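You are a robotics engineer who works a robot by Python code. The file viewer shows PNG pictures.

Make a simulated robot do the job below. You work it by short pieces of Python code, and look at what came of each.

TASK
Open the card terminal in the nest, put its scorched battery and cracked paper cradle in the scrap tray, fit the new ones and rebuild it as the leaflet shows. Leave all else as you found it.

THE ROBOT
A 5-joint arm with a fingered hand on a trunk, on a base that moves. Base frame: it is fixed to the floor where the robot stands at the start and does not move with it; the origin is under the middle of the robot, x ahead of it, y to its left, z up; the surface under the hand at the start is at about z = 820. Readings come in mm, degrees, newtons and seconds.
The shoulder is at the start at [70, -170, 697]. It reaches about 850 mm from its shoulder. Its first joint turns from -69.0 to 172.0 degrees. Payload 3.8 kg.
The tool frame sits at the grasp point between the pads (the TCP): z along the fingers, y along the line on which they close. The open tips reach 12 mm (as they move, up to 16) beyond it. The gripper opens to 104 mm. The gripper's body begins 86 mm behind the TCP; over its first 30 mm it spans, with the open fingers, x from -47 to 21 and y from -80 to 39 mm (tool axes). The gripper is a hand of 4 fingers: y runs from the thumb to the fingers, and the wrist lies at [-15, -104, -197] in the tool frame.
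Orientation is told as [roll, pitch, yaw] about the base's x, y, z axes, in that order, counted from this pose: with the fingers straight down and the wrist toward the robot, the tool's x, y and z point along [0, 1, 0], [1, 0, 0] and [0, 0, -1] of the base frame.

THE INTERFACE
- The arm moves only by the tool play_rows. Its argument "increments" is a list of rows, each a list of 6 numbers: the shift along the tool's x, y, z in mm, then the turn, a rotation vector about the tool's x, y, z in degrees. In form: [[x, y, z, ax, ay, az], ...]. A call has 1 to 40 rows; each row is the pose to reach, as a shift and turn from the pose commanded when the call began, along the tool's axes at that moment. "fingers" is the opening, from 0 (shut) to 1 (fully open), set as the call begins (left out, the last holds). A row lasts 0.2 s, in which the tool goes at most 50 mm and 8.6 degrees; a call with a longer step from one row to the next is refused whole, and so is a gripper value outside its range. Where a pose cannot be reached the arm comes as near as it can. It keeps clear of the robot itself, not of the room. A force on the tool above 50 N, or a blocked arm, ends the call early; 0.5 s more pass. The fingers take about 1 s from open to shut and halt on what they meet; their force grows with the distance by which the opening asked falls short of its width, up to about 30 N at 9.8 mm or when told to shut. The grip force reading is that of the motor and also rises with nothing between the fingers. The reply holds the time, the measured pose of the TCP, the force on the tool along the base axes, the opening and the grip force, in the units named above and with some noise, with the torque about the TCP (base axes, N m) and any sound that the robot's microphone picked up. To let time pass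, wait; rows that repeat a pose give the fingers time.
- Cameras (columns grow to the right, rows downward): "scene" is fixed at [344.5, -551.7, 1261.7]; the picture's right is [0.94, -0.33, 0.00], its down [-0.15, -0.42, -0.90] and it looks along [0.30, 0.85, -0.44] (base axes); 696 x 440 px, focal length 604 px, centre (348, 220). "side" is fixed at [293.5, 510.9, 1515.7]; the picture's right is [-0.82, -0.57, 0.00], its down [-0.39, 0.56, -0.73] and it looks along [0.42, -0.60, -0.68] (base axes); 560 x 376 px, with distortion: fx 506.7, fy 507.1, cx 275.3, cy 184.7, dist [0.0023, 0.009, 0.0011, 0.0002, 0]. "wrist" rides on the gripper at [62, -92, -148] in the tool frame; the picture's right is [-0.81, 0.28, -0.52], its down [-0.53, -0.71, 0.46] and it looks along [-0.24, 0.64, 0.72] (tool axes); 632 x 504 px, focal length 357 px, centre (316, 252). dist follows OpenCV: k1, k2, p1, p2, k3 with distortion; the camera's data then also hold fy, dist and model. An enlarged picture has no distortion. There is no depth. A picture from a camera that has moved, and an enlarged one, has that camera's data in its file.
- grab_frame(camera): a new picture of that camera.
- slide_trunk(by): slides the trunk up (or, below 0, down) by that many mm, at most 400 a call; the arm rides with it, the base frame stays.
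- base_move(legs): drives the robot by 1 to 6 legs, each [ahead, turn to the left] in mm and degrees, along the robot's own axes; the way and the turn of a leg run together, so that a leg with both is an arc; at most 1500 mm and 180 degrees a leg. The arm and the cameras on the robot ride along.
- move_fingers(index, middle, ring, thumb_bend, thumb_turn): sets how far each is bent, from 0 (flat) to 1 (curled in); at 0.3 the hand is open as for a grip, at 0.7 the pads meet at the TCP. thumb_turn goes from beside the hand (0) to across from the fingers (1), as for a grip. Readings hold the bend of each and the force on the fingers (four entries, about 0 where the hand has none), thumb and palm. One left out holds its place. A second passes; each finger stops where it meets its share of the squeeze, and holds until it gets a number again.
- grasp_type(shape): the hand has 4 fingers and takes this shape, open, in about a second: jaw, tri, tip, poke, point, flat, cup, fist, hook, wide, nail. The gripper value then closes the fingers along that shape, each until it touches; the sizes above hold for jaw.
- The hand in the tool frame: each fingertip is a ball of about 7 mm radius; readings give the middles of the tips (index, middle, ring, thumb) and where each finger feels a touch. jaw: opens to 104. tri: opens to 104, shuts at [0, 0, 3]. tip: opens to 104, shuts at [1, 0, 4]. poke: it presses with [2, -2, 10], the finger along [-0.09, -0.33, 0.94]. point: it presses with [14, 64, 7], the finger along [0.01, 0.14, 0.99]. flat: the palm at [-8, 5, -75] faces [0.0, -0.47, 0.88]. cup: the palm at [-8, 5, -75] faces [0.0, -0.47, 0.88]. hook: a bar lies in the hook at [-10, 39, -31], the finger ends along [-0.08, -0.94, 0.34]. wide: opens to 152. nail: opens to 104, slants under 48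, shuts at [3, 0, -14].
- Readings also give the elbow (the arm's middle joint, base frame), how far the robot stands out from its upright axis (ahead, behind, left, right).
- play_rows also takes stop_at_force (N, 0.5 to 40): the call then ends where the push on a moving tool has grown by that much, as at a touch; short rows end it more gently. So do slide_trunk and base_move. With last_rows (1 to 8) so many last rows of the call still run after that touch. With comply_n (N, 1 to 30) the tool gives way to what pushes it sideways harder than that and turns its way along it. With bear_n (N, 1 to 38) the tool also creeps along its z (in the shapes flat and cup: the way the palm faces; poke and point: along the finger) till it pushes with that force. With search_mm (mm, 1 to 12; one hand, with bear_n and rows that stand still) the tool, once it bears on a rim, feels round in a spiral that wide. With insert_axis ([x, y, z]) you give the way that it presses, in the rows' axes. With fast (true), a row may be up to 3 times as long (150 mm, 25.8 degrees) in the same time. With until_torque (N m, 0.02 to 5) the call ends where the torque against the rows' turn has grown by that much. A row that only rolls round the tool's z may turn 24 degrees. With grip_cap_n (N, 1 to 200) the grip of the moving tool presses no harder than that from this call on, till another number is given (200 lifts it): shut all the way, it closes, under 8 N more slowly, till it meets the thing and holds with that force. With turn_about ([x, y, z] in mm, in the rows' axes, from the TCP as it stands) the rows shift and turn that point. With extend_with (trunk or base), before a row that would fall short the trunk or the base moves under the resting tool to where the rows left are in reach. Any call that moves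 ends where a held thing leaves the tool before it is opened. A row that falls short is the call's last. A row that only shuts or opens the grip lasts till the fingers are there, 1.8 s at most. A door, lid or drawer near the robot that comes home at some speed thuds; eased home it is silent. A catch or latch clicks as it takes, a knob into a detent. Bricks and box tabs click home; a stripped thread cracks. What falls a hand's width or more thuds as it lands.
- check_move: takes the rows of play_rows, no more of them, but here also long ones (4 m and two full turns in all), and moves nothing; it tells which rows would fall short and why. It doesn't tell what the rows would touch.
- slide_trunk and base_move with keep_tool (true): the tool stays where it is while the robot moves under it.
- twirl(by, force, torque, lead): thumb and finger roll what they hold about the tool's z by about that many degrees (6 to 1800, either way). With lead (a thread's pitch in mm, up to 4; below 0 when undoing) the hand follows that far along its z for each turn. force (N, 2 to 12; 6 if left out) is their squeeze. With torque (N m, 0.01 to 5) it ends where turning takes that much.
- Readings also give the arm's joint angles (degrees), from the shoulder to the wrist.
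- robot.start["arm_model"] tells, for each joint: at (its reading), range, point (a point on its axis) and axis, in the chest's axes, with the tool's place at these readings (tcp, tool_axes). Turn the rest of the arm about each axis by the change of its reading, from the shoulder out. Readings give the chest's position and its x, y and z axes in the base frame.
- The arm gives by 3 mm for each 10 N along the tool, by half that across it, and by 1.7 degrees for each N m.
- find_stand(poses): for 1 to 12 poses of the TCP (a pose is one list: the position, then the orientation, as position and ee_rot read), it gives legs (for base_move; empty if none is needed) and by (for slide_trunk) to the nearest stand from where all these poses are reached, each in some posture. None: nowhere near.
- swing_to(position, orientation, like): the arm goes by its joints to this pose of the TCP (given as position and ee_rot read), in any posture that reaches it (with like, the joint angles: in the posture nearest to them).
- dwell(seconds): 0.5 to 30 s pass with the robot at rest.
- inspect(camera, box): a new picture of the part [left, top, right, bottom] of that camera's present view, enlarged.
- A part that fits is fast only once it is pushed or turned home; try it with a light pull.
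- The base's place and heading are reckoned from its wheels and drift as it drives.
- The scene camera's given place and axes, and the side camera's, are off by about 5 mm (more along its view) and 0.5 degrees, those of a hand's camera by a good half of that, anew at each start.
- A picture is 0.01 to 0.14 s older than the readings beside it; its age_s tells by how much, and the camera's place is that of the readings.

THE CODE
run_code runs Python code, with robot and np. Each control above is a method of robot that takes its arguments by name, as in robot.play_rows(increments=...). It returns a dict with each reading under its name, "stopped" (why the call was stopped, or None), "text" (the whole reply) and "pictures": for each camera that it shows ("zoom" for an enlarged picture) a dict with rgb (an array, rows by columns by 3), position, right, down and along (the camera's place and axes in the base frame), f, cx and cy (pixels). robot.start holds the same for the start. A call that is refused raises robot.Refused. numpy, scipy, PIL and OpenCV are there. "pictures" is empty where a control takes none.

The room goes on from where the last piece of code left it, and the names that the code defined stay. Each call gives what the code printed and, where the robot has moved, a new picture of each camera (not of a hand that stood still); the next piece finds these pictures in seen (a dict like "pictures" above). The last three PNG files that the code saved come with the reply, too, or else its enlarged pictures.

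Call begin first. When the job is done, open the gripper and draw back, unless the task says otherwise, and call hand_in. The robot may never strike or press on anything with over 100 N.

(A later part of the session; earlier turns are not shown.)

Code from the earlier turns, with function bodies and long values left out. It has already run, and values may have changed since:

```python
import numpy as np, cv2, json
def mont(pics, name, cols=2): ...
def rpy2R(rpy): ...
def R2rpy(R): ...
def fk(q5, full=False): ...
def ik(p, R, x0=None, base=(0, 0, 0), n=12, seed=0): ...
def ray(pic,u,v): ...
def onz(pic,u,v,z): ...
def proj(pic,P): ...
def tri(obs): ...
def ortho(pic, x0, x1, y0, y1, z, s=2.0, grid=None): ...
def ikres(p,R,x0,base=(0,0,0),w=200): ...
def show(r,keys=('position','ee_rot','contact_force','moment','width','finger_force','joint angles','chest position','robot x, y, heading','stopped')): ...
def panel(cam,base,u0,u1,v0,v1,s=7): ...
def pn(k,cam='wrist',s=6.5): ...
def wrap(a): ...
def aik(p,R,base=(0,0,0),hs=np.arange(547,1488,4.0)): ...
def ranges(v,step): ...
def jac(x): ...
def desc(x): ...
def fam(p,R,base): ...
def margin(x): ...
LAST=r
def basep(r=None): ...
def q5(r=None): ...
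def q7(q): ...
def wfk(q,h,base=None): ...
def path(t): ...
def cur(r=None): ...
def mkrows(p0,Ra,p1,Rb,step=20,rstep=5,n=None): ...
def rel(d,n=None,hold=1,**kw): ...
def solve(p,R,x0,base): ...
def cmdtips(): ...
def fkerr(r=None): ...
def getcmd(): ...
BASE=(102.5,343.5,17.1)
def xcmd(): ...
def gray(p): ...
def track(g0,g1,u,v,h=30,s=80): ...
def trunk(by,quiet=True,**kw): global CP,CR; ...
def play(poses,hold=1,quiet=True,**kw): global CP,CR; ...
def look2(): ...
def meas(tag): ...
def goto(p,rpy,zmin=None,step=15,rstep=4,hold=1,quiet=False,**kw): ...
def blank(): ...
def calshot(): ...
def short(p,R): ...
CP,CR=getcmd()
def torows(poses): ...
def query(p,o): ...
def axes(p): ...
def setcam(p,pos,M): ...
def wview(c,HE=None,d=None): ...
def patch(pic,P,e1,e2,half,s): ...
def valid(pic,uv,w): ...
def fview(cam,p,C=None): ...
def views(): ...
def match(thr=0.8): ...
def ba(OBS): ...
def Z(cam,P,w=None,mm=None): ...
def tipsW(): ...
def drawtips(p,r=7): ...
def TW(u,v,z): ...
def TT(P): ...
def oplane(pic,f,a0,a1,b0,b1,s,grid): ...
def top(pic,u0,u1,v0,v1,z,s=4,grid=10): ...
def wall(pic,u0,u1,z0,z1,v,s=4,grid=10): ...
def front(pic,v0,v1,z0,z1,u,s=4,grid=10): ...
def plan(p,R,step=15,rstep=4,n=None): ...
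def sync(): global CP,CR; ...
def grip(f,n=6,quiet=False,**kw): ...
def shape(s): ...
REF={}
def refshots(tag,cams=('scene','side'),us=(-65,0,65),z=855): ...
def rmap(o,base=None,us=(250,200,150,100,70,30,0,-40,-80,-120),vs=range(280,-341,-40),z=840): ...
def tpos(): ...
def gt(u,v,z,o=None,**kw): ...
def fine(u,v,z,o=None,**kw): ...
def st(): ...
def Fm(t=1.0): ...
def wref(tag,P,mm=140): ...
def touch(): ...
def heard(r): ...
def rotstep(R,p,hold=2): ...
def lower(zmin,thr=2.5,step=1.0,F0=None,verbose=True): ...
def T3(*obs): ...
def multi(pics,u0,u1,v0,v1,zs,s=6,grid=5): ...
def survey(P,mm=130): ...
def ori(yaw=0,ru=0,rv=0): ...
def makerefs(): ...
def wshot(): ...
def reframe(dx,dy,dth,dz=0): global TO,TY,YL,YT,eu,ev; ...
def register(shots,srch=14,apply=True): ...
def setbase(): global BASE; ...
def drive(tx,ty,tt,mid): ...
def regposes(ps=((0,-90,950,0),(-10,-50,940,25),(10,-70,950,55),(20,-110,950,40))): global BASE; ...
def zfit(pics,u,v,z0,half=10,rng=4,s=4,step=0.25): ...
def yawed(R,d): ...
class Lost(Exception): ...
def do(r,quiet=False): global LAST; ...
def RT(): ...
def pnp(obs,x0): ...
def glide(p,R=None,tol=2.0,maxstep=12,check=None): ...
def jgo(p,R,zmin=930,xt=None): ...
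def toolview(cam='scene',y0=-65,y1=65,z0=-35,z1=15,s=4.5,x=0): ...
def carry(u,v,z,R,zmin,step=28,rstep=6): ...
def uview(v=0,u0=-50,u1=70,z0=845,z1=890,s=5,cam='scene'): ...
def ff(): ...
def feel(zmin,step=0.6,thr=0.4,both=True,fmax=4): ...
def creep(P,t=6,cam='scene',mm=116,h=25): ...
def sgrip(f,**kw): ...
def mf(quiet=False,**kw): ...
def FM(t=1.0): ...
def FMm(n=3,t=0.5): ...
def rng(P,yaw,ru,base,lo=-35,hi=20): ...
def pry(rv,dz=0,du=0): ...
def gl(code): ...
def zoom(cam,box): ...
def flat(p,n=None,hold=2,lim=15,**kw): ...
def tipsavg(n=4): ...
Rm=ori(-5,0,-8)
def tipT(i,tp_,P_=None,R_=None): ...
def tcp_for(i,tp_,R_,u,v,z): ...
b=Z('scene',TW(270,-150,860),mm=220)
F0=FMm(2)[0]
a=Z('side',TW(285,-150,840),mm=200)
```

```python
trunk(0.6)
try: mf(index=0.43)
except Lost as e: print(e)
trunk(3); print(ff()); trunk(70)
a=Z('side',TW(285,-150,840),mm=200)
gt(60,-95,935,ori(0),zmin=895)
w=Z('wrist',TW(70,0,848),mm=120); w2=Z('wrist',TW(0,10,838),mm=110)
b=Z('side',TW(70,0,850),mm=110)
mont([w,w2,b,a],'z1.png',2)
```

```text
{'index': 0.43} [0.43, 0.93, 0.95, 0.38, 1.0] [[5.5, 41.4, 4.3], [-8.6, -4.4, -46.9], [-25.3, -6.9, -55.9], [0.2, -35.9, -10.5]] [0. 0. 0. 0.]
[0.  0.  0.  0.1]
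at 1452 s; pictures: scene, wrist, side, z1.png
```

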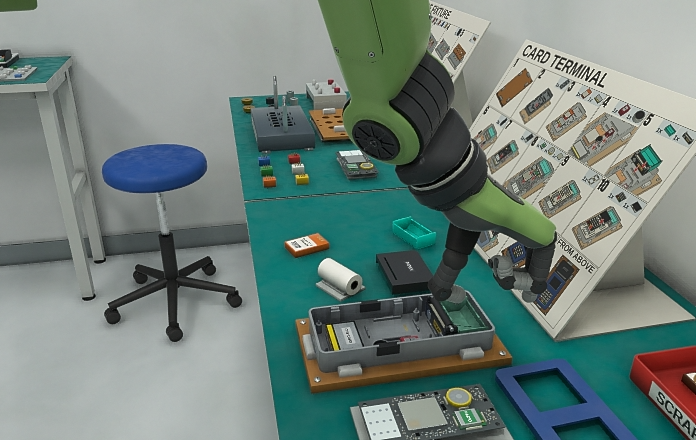

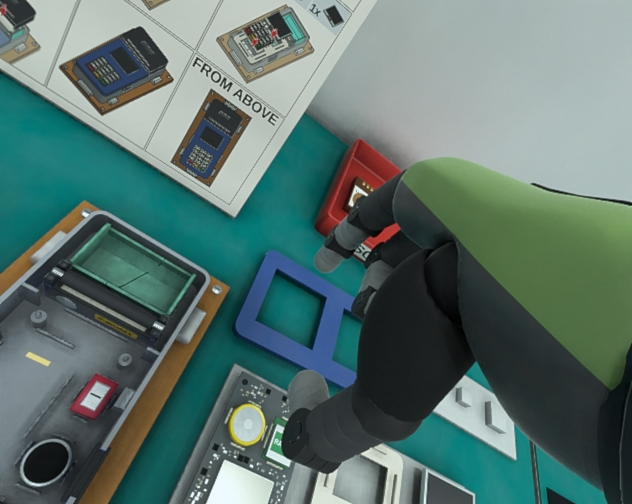

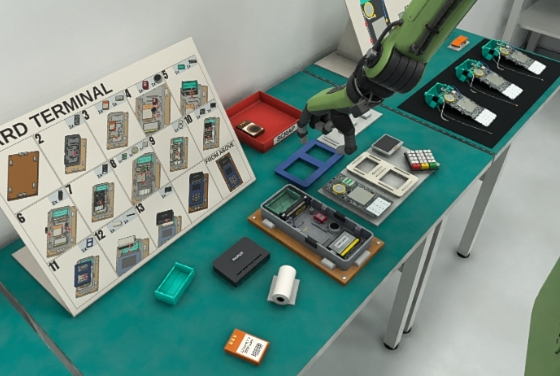

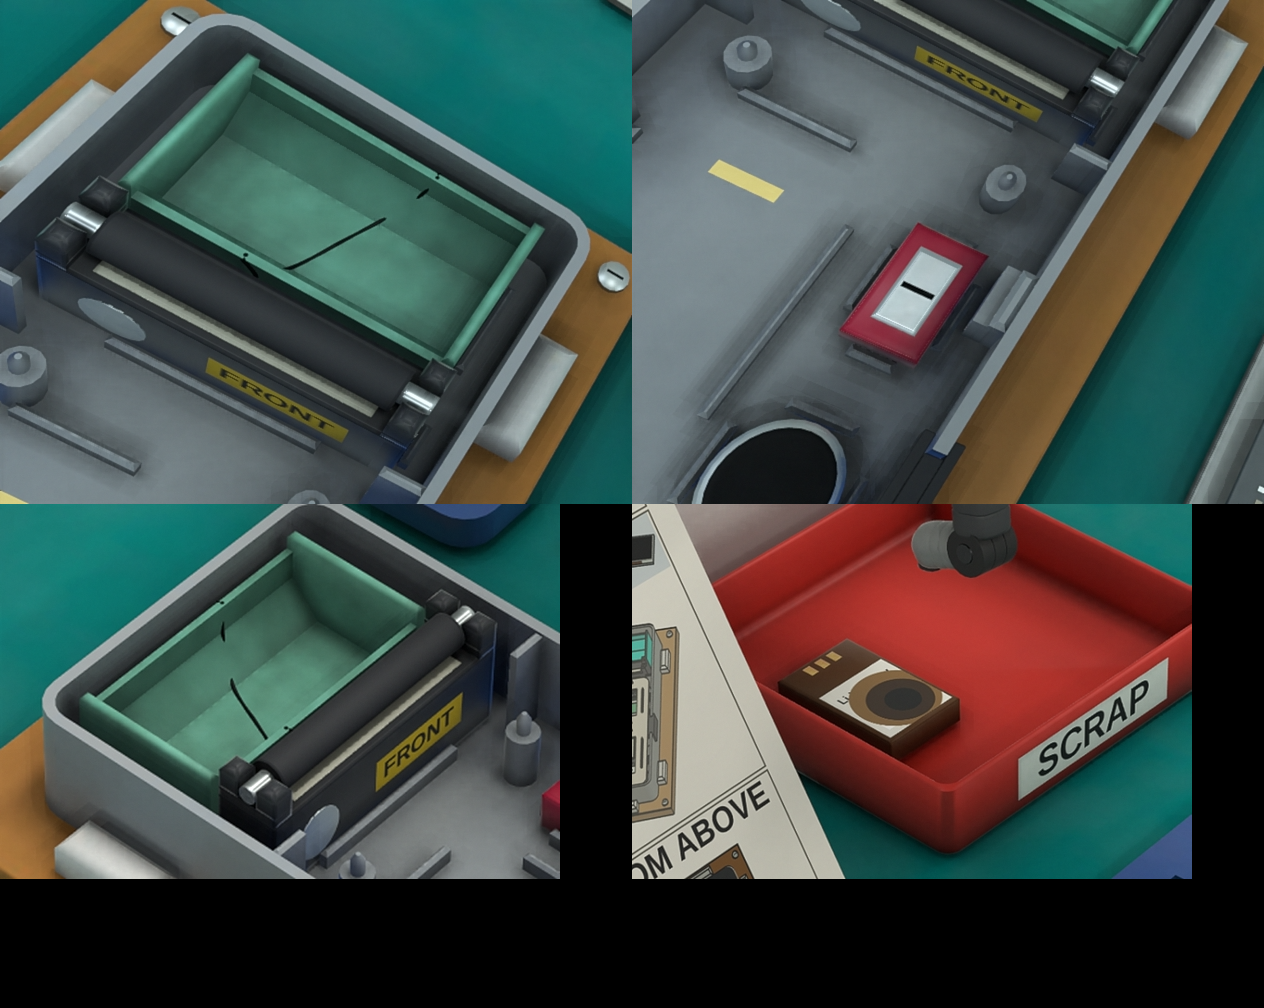

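```python
REF['baybat']={'w':w2}
gt(0,-120,960,ori(0),zmin=930)
a=Z('scene',TW(75,0,852),mm=100); b=Z('side',TW(75,0,852),mm=100)
t1=top(a,45,105,-50,50,856,s=6.5,grid=5); t2=top(b,45,105,-50,50,856,s=6.5,grid=5); t3=top(w,45,105,-50,50,856,s=6.5,grid=5)
mont([t1,t2,t3],'z1.png',3); mont([a,b],'z2.png',2)
for yw in (80,90): print(yw,fam(TW(76,0,852),ori(yw),BASE))
```

```text
80 [ -42.61  127.07   88.98   43.58   77.4  1094.84]
90 [ -41.45  130.14   84.54   54.56   72.21 1062.4 ]
at 1456 s; pictures: scene, wrist, side, z1.png, z2.png
```

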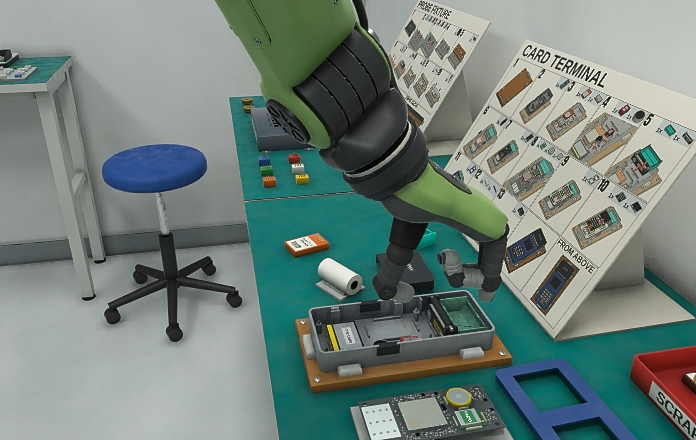

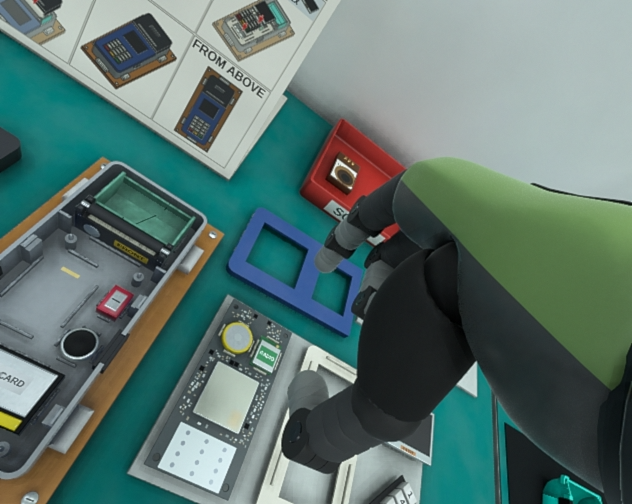

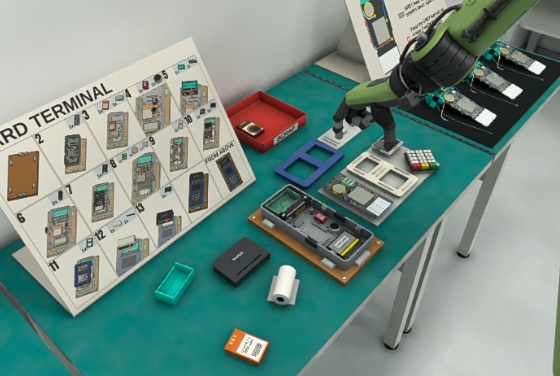

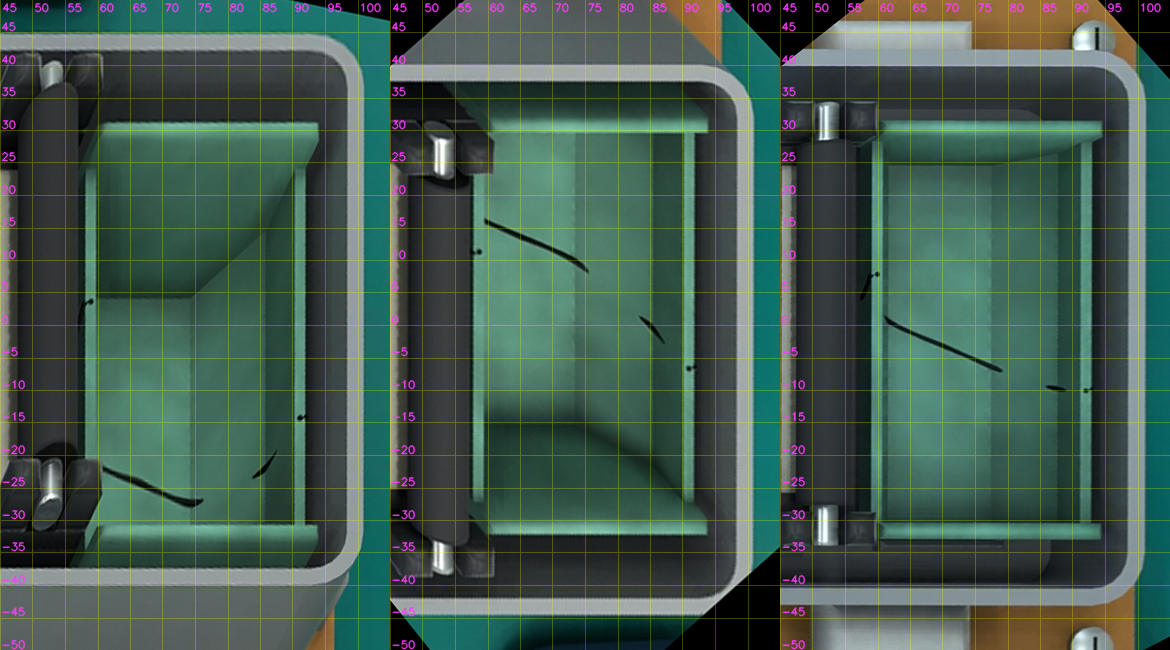

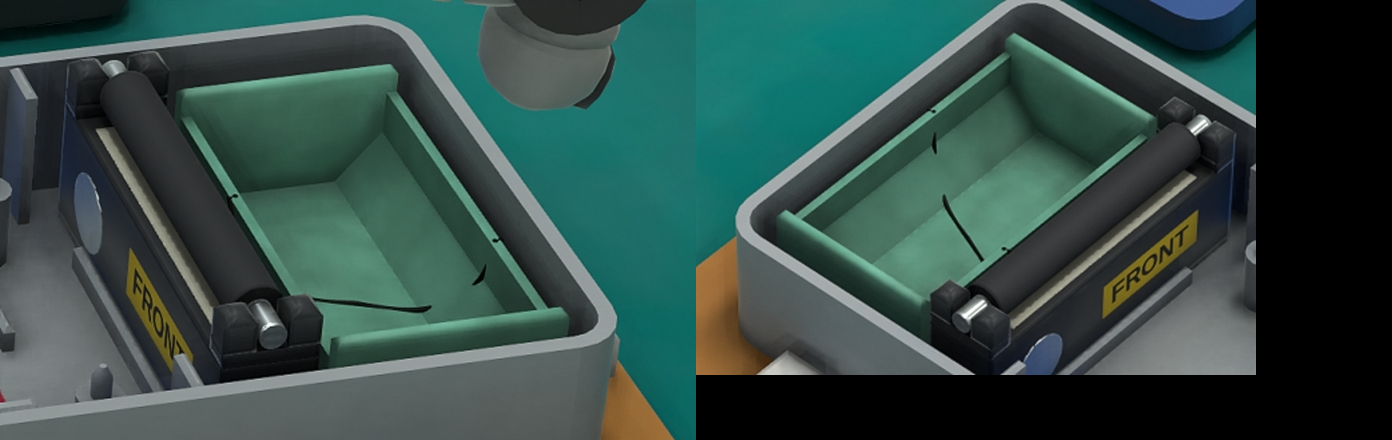

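```python
do(robot.play_rows(increments=[[0]*6],grip_cap_n=200),True)
shape('nail'); grip(0.525); tp=tipsavg(); print(tp.round(1))
Rc=ori(90,0.7)
gt(75,-0.5,900,Rc,zmin=895)
fine(77.0,-0.5,866,Rc,zmin=864)
a=Z('scene',TW(77,0,862),mm=130); b=Z('side',TW(77,0,862),mm=130); w=Z('wrist',TW(77,0,860),mm=130)
mont([a,b,w],'z1.png',2)
```

```text
w 55.1 f 0.1 [0.0, 0.0, 0.0, 0.1, 0.0, 0.0] tips [[-0.2, 33.8, -8.9], [-8.9, -4.4, -47.8], [-25.3, -6.9, -55.9], [-0.3, -34.5, -9.6]] F [0.3, 0.3, 0.0]
[[ -0.2  33.8  -8.9]
 [ -8.9  -4.4 -47.8]
 [-25.3  -6.9 -55.9]
 [ -0.3 -34.5  -9.6]]
T cmd [ 76.53  -0.55 866.17] [-0.04 -0.66 83.72] read [ 77.14   0.75 865.5 ] [0.0, -0.6, 83.4] F [0.4, 0.5, 0.9] w 55.1
at 1478 s; pictures: scene, wrist, side, z1.png
```

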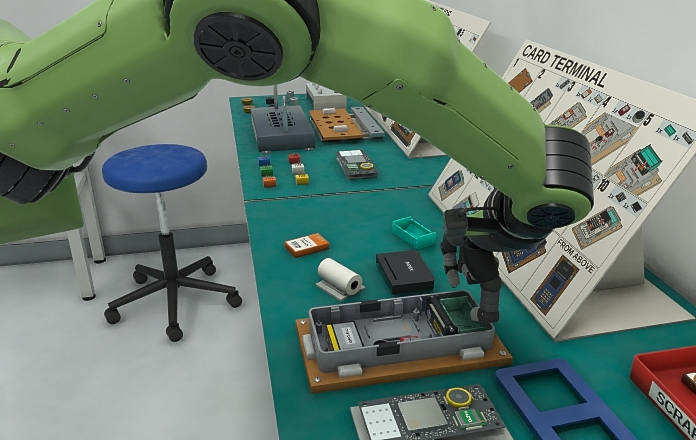

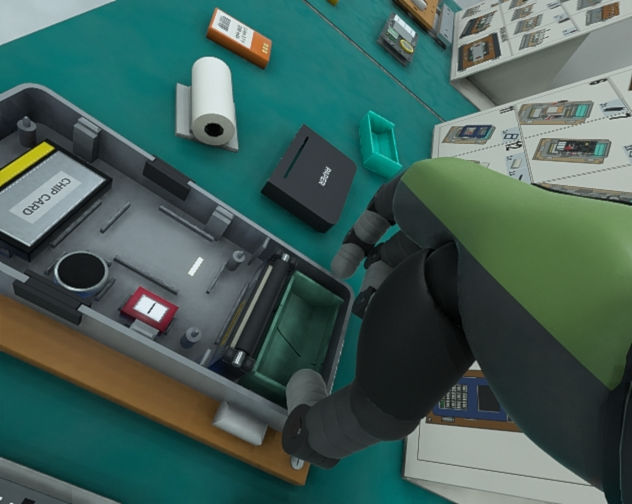

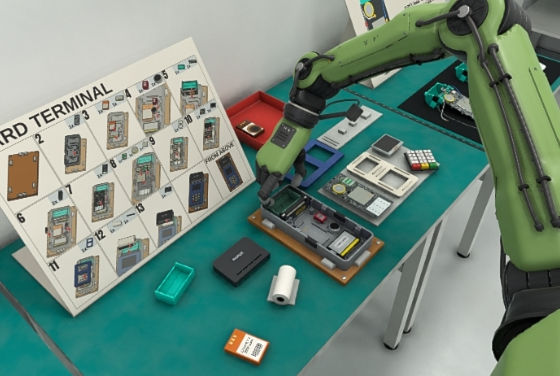

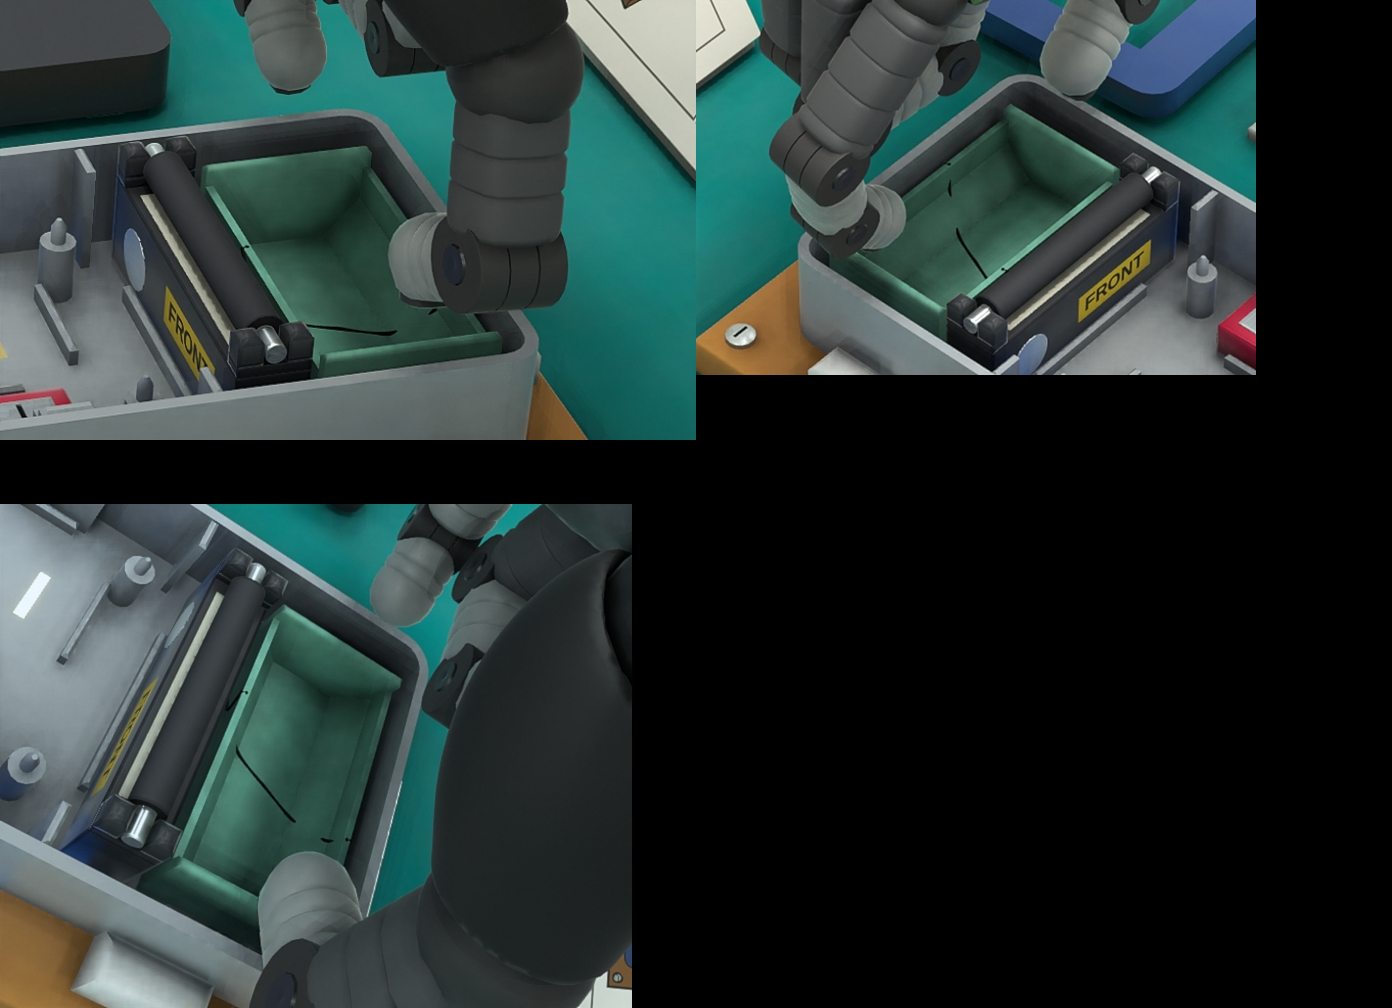

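```python
for z_ in (859,857.5,856.5,855.8,855.1,854.4,853.8,853.2,852.6,852.0,851.4):
    trunk(z_-CP[2]); Fq=FM(0.5)[0]; f=ff(); print(round(CP[2],1),f,touch(),Fq)
    if min(f[0],f[3])>0.8 or Fq[2]>3.5: break
a=Z('scene',TW(77,32,857),mm=50); b=Z('side',TW(77,-32,857),mm=50); w=Z('wrist',TW(77,0,858),mm=100); c=Z('scene',TW(77,-32,857),mm=50)
mont([a,b,c,w],'z1.png',2)
```

```text
859.0 [0. 0. 0. 0.] - [ 0.18 -0.01 -0.1 ]
857.5 [0.1 0.1 0.  0. ] - [ 0.27  0.12 -0.13]
856.5 [0.1 0.  0.  0. ] - [-0.07  0.04  0.1 ]
855.8 [0.  0.1 0.  0. ] - [-0.17  0.36  0.05]
855.1 [0.  0.1 0.1 0.1] - [0.21 0.68 0.36]
854.4 [0.  0.  0.1 0. ] - [-0.01  0.09  0.15]
853.8 [0.  0.1 0.  0. ] - [-0.03 -0.05  0.26]
853.2 [0.  0.1 0.1 0.5]  [-, -, -, [-4.2, -39.8, -3.2]] [ 0.28 -0.07 -0.01]
852.6 [0.  0.  0.  1.6]  [-, -, -, [-3.6, -37.6, -3.3]] [-0.23  0.53  0.82]
852.0 [0.  0.  0.  1.8]  [-, -, -, [-4.0, -37.9, -2.6]] [-0.3   0.19  1.87]
851.4 [0. 0. 0. 3.]  [-, -, -, [-4.1, -37.5, -3.9]] [-0.41  0.18  2.65]
at 1490 s; pictures: scene, wrist, side, z1.png
```

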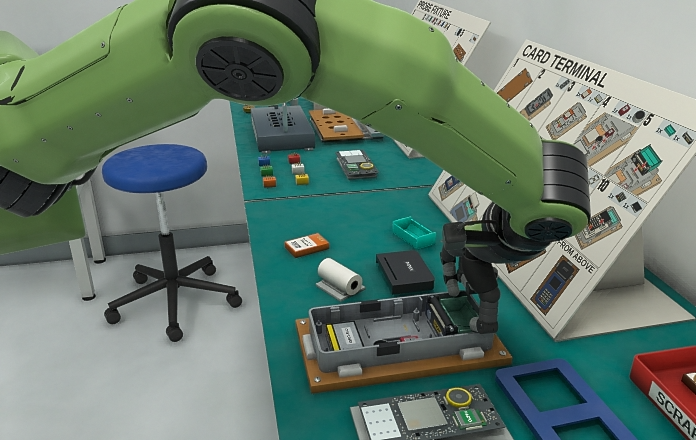

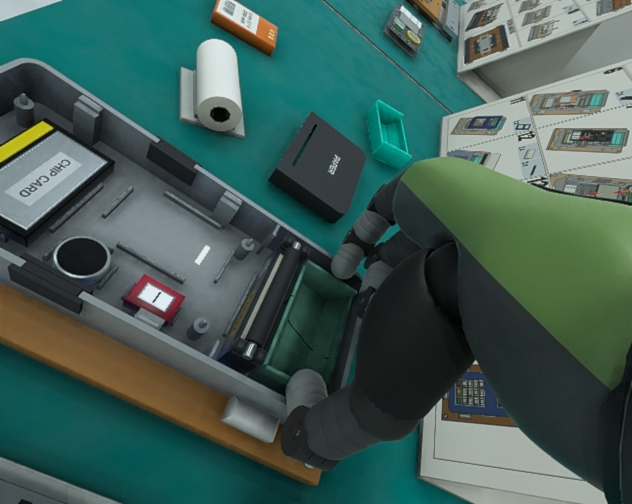

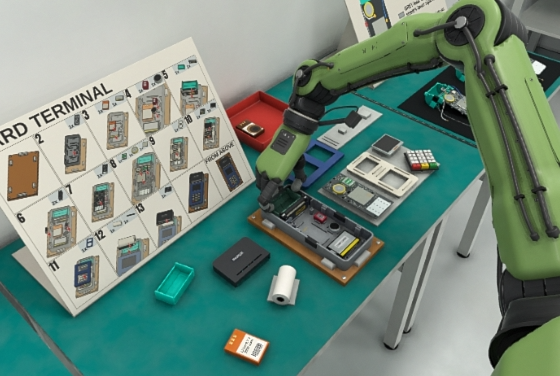

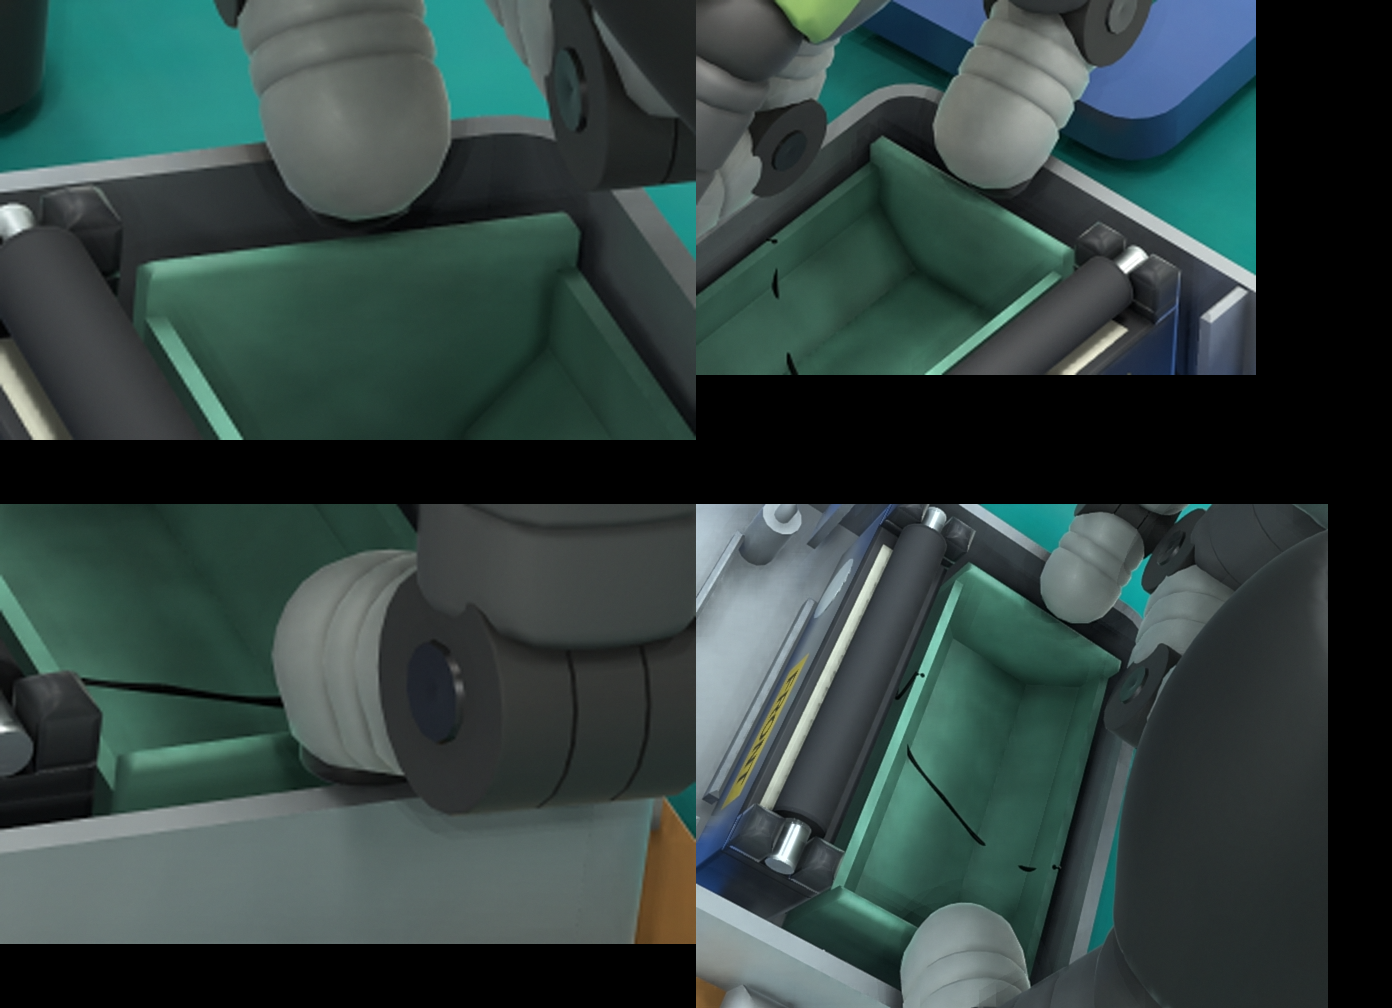

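```python
trunk(4)
Rc=ori(90,-0.6)
rotstep(Rc,TW(76.6,0.6,855)); st()
for z_ in (854,853.2,852.5,851.8,851.2,850.6,850.0,849.4):
    trunk(z_-CP[2]); Fq=FM(0.5)[0]; f=ff(); print(round(CP[2],1),f,touch(),Fq)
    if min(f[0],f[3])>0.8 or Fq[2]>3.5: break
a=Z('scene',TW(77,32,857),mm=50); b=Z('side',TW(77,-32,857),mm=50)
mont([a,b],'z1.png',2)
```

```text
T cmd [ 76.6   0.6 855. ] [-0.    0.6  83.73] read [ 76.51   0.98 855.  ] [-0.1, 0.4, 83.5] F [0.3, 0.3, 0.2] w 54.8 
854.0 [0. 0. 0. 0.] - [-0.12  0.05 -0.24]
853.2 [0.4 0.  0.1 0.1]  [[3.1, 39.3, -3.3], -, -, -] [ 0.3  -0.71  0.55]
852.5 [0.4 0.1 0.  0.1]  [[2.7, 39.6, -3.8], -, -, -] [ 0.22 -0.04  0.35]
851.8 [1.6 0.  0.1 0. ]  [[2.6, 39.4, -4.0], -, -, -] [ 0.12 -0.1   1.97]
851.2 [3.2 0.1 0.  0. ]  [[2.9, 40.6, -3.7], -, -, -] [-0.32 -0.19  3.08]
850.6 [3.6 0.  0.  0.9]  [[2.7, 38.9, -3.8], -, -, [-3.5, -30.9, -0.4]] [-1.35 -1.15  4.07]
at 1499 s; pictures: scene, wrist, side, z1.png
```

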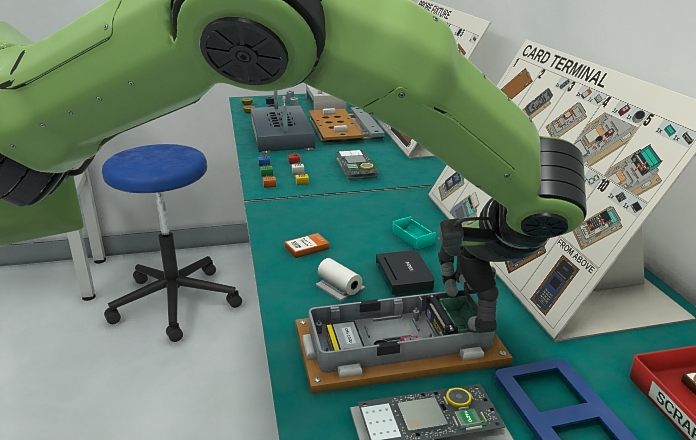

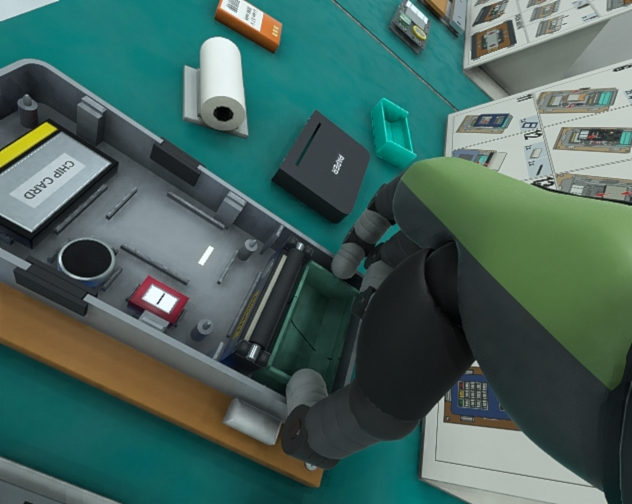

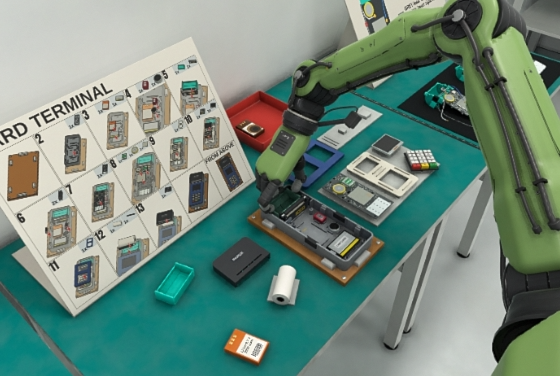

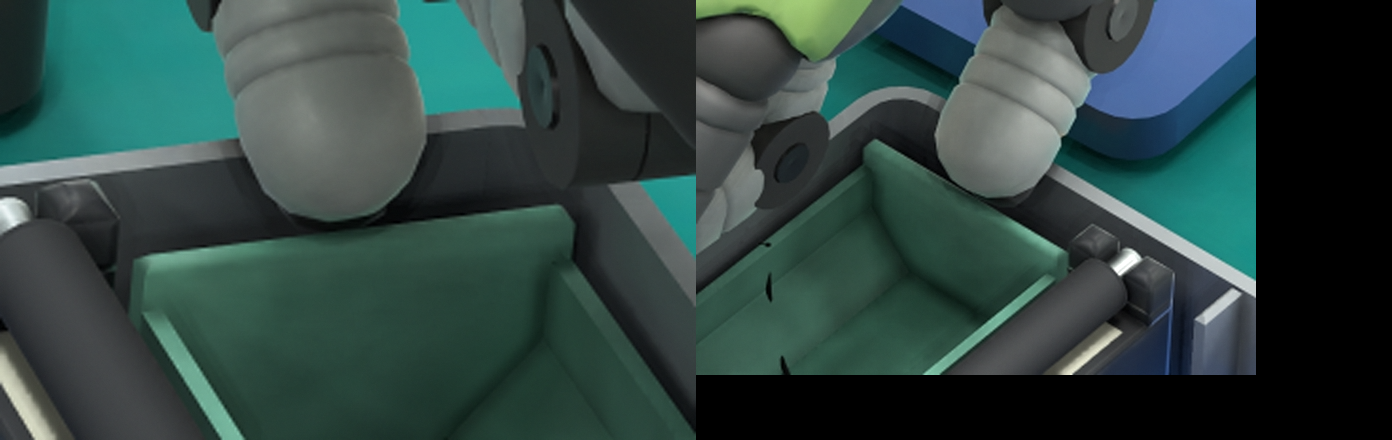

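```python
trunk(6)
grip(0.60,quiet=True); grip(0.531); print(tipsavg().round(1))
Rc=ori(90,0.1)
rotstep(Rc,TW(76.6,-0.1,856)); st()
def feeldown(zs,fmin=0.8,Fmax=3.5,both=True):
    for z_ in zs:
        trunk(z_-CP[2]); h_=heard(LAST); Fq=FM(0.5)[0]; f=np.array(LAST['finger forces']); print(round(CP[2],1),f[[0,1,2,4]],touch(),Fq,h_+heard(LAST))
        if (min(f[0],f[4]) if both else max(f[0],f[4]))>fmin or Fq[2]>Fmax: break
feeldown((854,853.2,852.5,851.8,851.2,850.6,850.0,849.4,848.8))
a=Z('scene',TW(77,32,857),mm=50); b=Z('side',TW(77,-32,857),mm=50)
mont([a,b],'z1.png',2)
```

```text
position [672.6, -38.6, 857.3] | ee_rot [0.1, 0.8, 83.5] | contact_force [0.4, -0.4, 0.3] | moment [0.01, 0.02, -0.02] | width 20.7 | finger_force 17.1 | joint [-41.9, 130.7, 0.0, 84.6, 0.0, 53.9, 72.5] | chest [129.3, 238.3, 1068.6] | robot [127.7, 238.8, 10.0] | stopped stopped in row 1: the held thing left the tool; the commanded pose is now the measured one
Traceback (most recent call last):
  File "code166", line 2, in <module>
    grip(0.60,quiet=True); grip(0.531); print(tipsavg().round(1))
                           ~~~~^^^^^^^
  File "code29", line 36, in grip
    r=do(robot.play_rows(increments=[[0]*6]*n,fingers=float(f),**kw),True)
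  File "code62", line 10, in do
    sync(); raise Lost(r['stopped'])
            ^^^^^^^^^^^^^^^^^^^^^^^^
Lost: stopped in row 1: the held thing left the tool; the commanded pose is now the measured one
at 1503 s; pictures: scene, wrist, side
```

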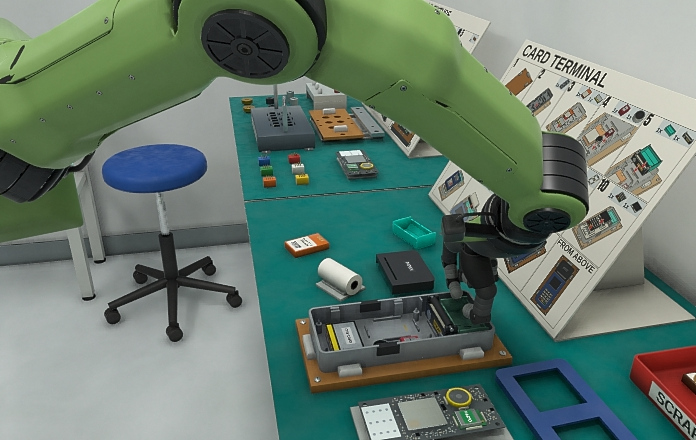

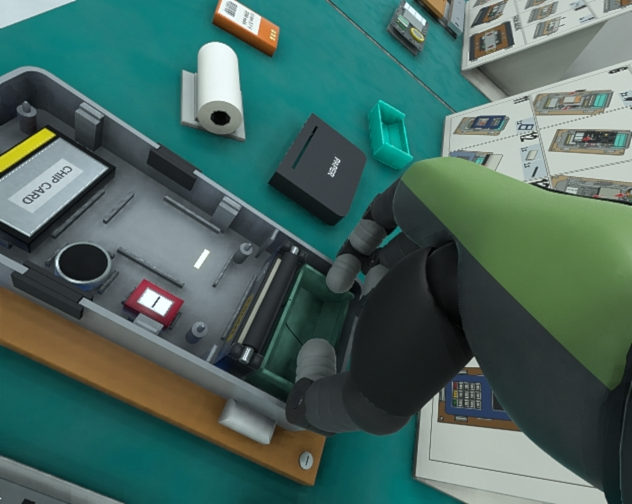

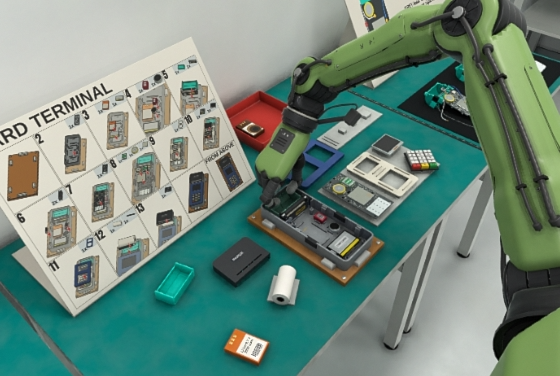

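```python
trunk(25)
sgrip(0.62); sgrip(0.531); print(tipsavg().round(1))
a=Z('scene',TW(75,0,852),mm=110); b=Z('side',TW(75,0,852),mm=110)
t1=top(a,45,105,-50,50,856,s=6.5,grid=5); t2=top(b,45,105,-50,50,856,s=6.5,grid=5)
mont([t1,t2],'z1.png',2)
def feeldown(zs,fmin=0.8,Fmax=3.5,both=True):
    for z_ in zs:
        trunk(z_-CP[2]); h_=heard(LAST); Fq=FM(0.5)[0]; f=np.array(LAST['finger forces']); print(round(CP[2],1),f[[0,1,2,4]],touch(),Fq,h_+heard(LAST))
        if (min(f[0],f[4]) if both else max(f[0],f[4]))>fmin or Fq[2]>Fmax: break
st()
```

```text
w 63.9 f 0.0 [0.0, 0.0, 0.1, 0.0, 0.0, 0.1] tips [[-0.2, 39.1, -2.0], [-8.6, -4.5, -47.4], [-25.5, -6.5, -55.7], [0.3, -39.9, -1.9]] F [0.0, 0.4, 0.0]
w 55.0 f 0.0 [0.0, 0.1, 0.0, 0.0, 0.1, 0.1] tips [[0.3, 35.0, -8.8], [-8.6, -4.5, -47.4], [-24.2, -6.6, -55.4], [-0.5, -36.2, -9.7]] F [-0.5, -0.1, -0.2]
[[  0.3  35.   -8.8]
 [ -8.6  -4.5 -47.4]
 [-24.2  -6.6 -55.4]
 [ -0.5 -36.2  -9.7]]
T cmd [ 76.23   1.12 883.45] [ 0.1   0.57 83.59] read [ 76.24   0.75 882.9 ] [0.1, 0.7, 83.6] F [0.3, 0.6, 1.1] w 55.0
at 1509 s; pictures: scene, wrist, side, z1.png
```

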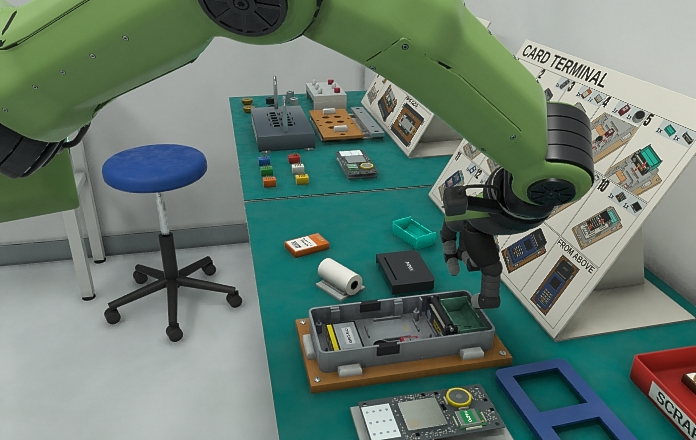

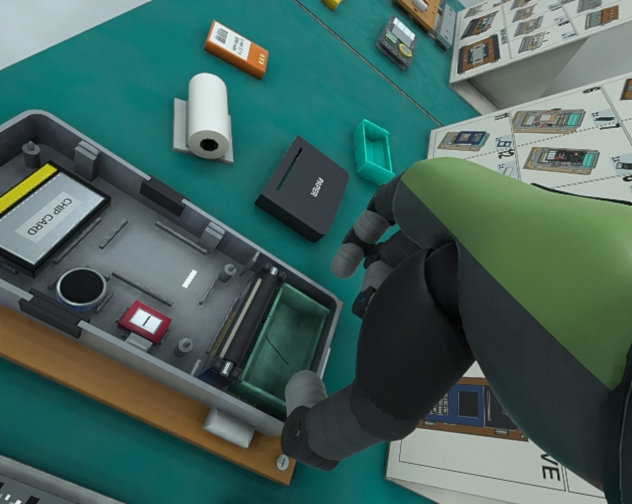

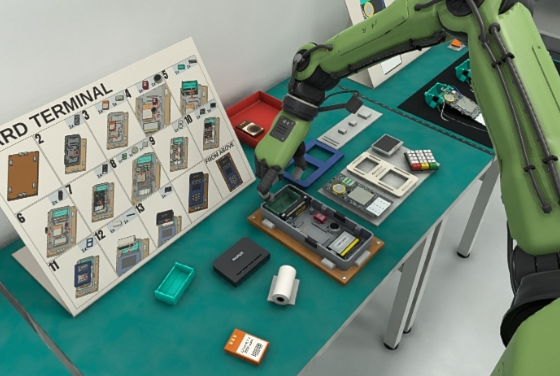

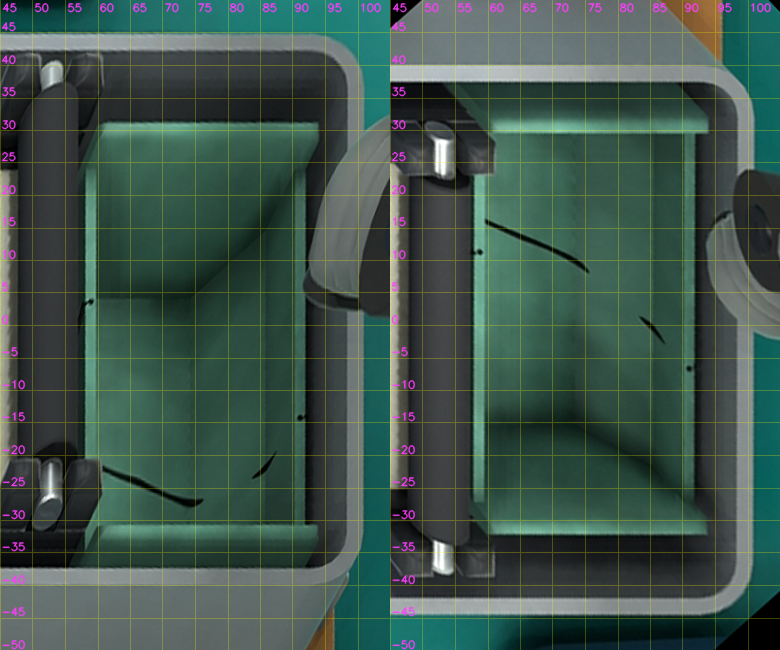

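```python
Rc=ori(90,0.1)
fine(76.6,0.0,860,Rc,zmin=858)
feeldown((855.5,854.5,853.7,853,852.3,851.6,851,850.4,849.8,849.2))
a=Z('scene',TW(77,32,857),mm=50); b=Z('side',TW(77,-32,857),mm=50)
mont([a,b],'z1.png',2)
```

```text
T cmd [ 76.66   0.08 859.95] [ 0.01 -0.09 83.73] read [ 75.48   0.27 861.2 ] [-0.1, 0.1, 83.6] F [-1.2, 0.2, -0.3] w 55.0 
855.5 [0.1 0.  0.  0. ] - [-0.1  -0.49 -0.08] []
854.5 [0.  0.  0.1 0.1] - [ 0.06 -0.29 -0.38] []
853.7 [0.1 0.1 0.1 0. ] - [-0.07  0.05  0.14] []
853.0 [0.2 0.1 0.  0.4]  [-, -, -, [-1.6, -40.0, -3.0]] [-0.56  0.07  0.56] []
852.3 [0.8 0.  0.  2. ]  [[2.4, 38.9, -2.8], -, -, [-4.6, -38.2, -2.5]] [-0.46  0.51  2.28] []
851.6 [2.2 0.1 0.  2.5]  [[3.1, 38.5, -3.6], -, -, [-1.5, -39.8, -2.8]] [-0.4   0.08  4.01] []
at 1518 s; pictures: scene, wrist, side, z1.png
```

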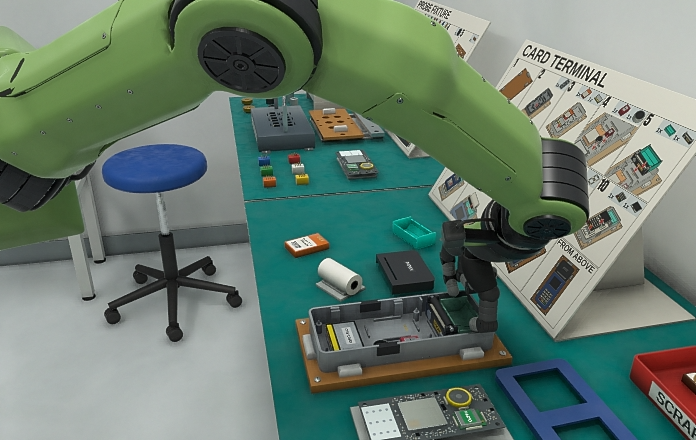

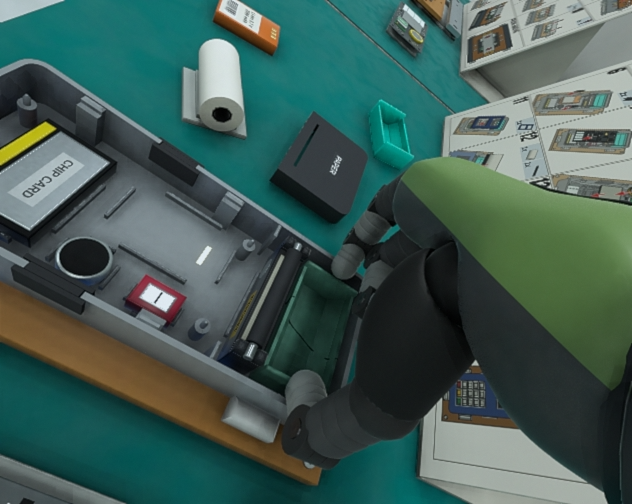

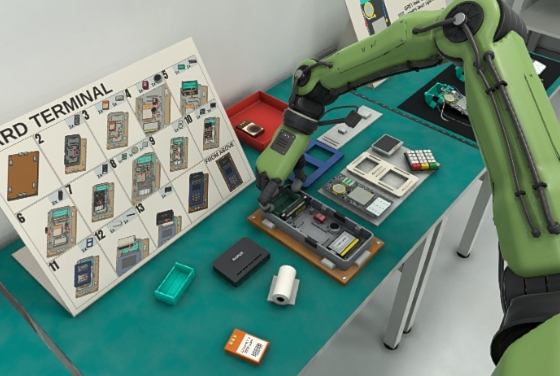

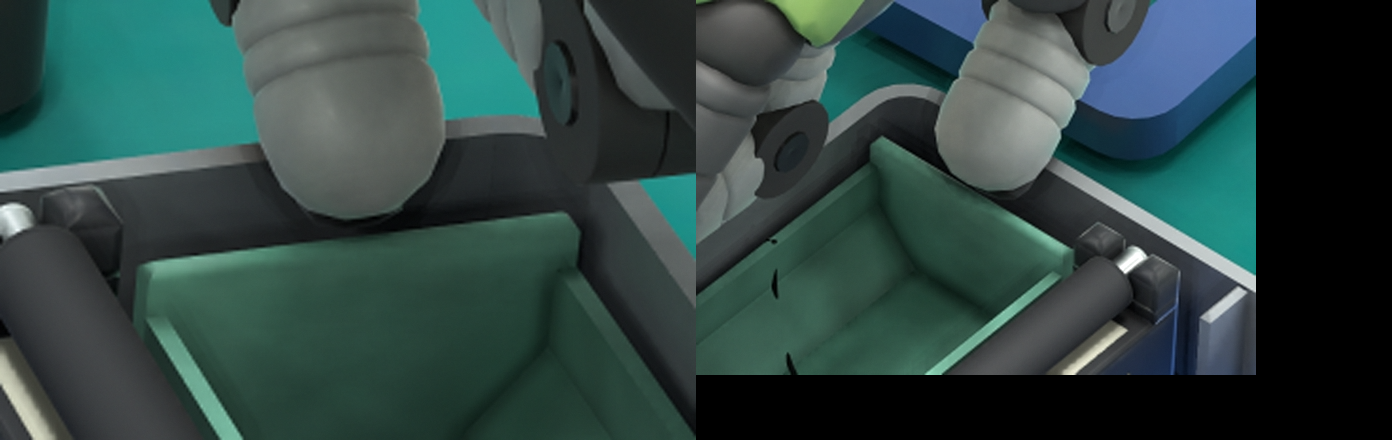

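```python
trunk(-1.2); print(FM(0.5)[0],ff(),touch())
try:
    sgrip(0,grip_cap_n=2.5); print(FM(0.5)[0],ff(),touch(),LAST['width'])
    a=Z('scene',TW(77,32,857),mm=50); b=Z('side',TW(77,-32,857),mm=50)
    mont([a,b],'z1.png',2)
except Lost as e: print('LOST',e)
```

```text
[ 0.84 -0.14  5.92] [1.9 0.1 0.  4.3]  [[2.5, 39.7, -2.6], -, -, [-3.9, -39.7, -3.2]]
w 21.3 f 0.0 [0.1, 0.1, 0.1, 0.1, 0.0, 0.0] tips [[3.6, 14.4, -13.1], [-8.6, -4.5, -47.4], [-25.2, -6.9, -55.5], [1.7, -20.3, -15.1]] F [0.2, -0.2, 0.2]
[ 0.19  0.21 -0.09] [0.  0.  0.1 0. ] - 5.3
at 1521 s; pictures: scene, wrist, side, z1.png
```

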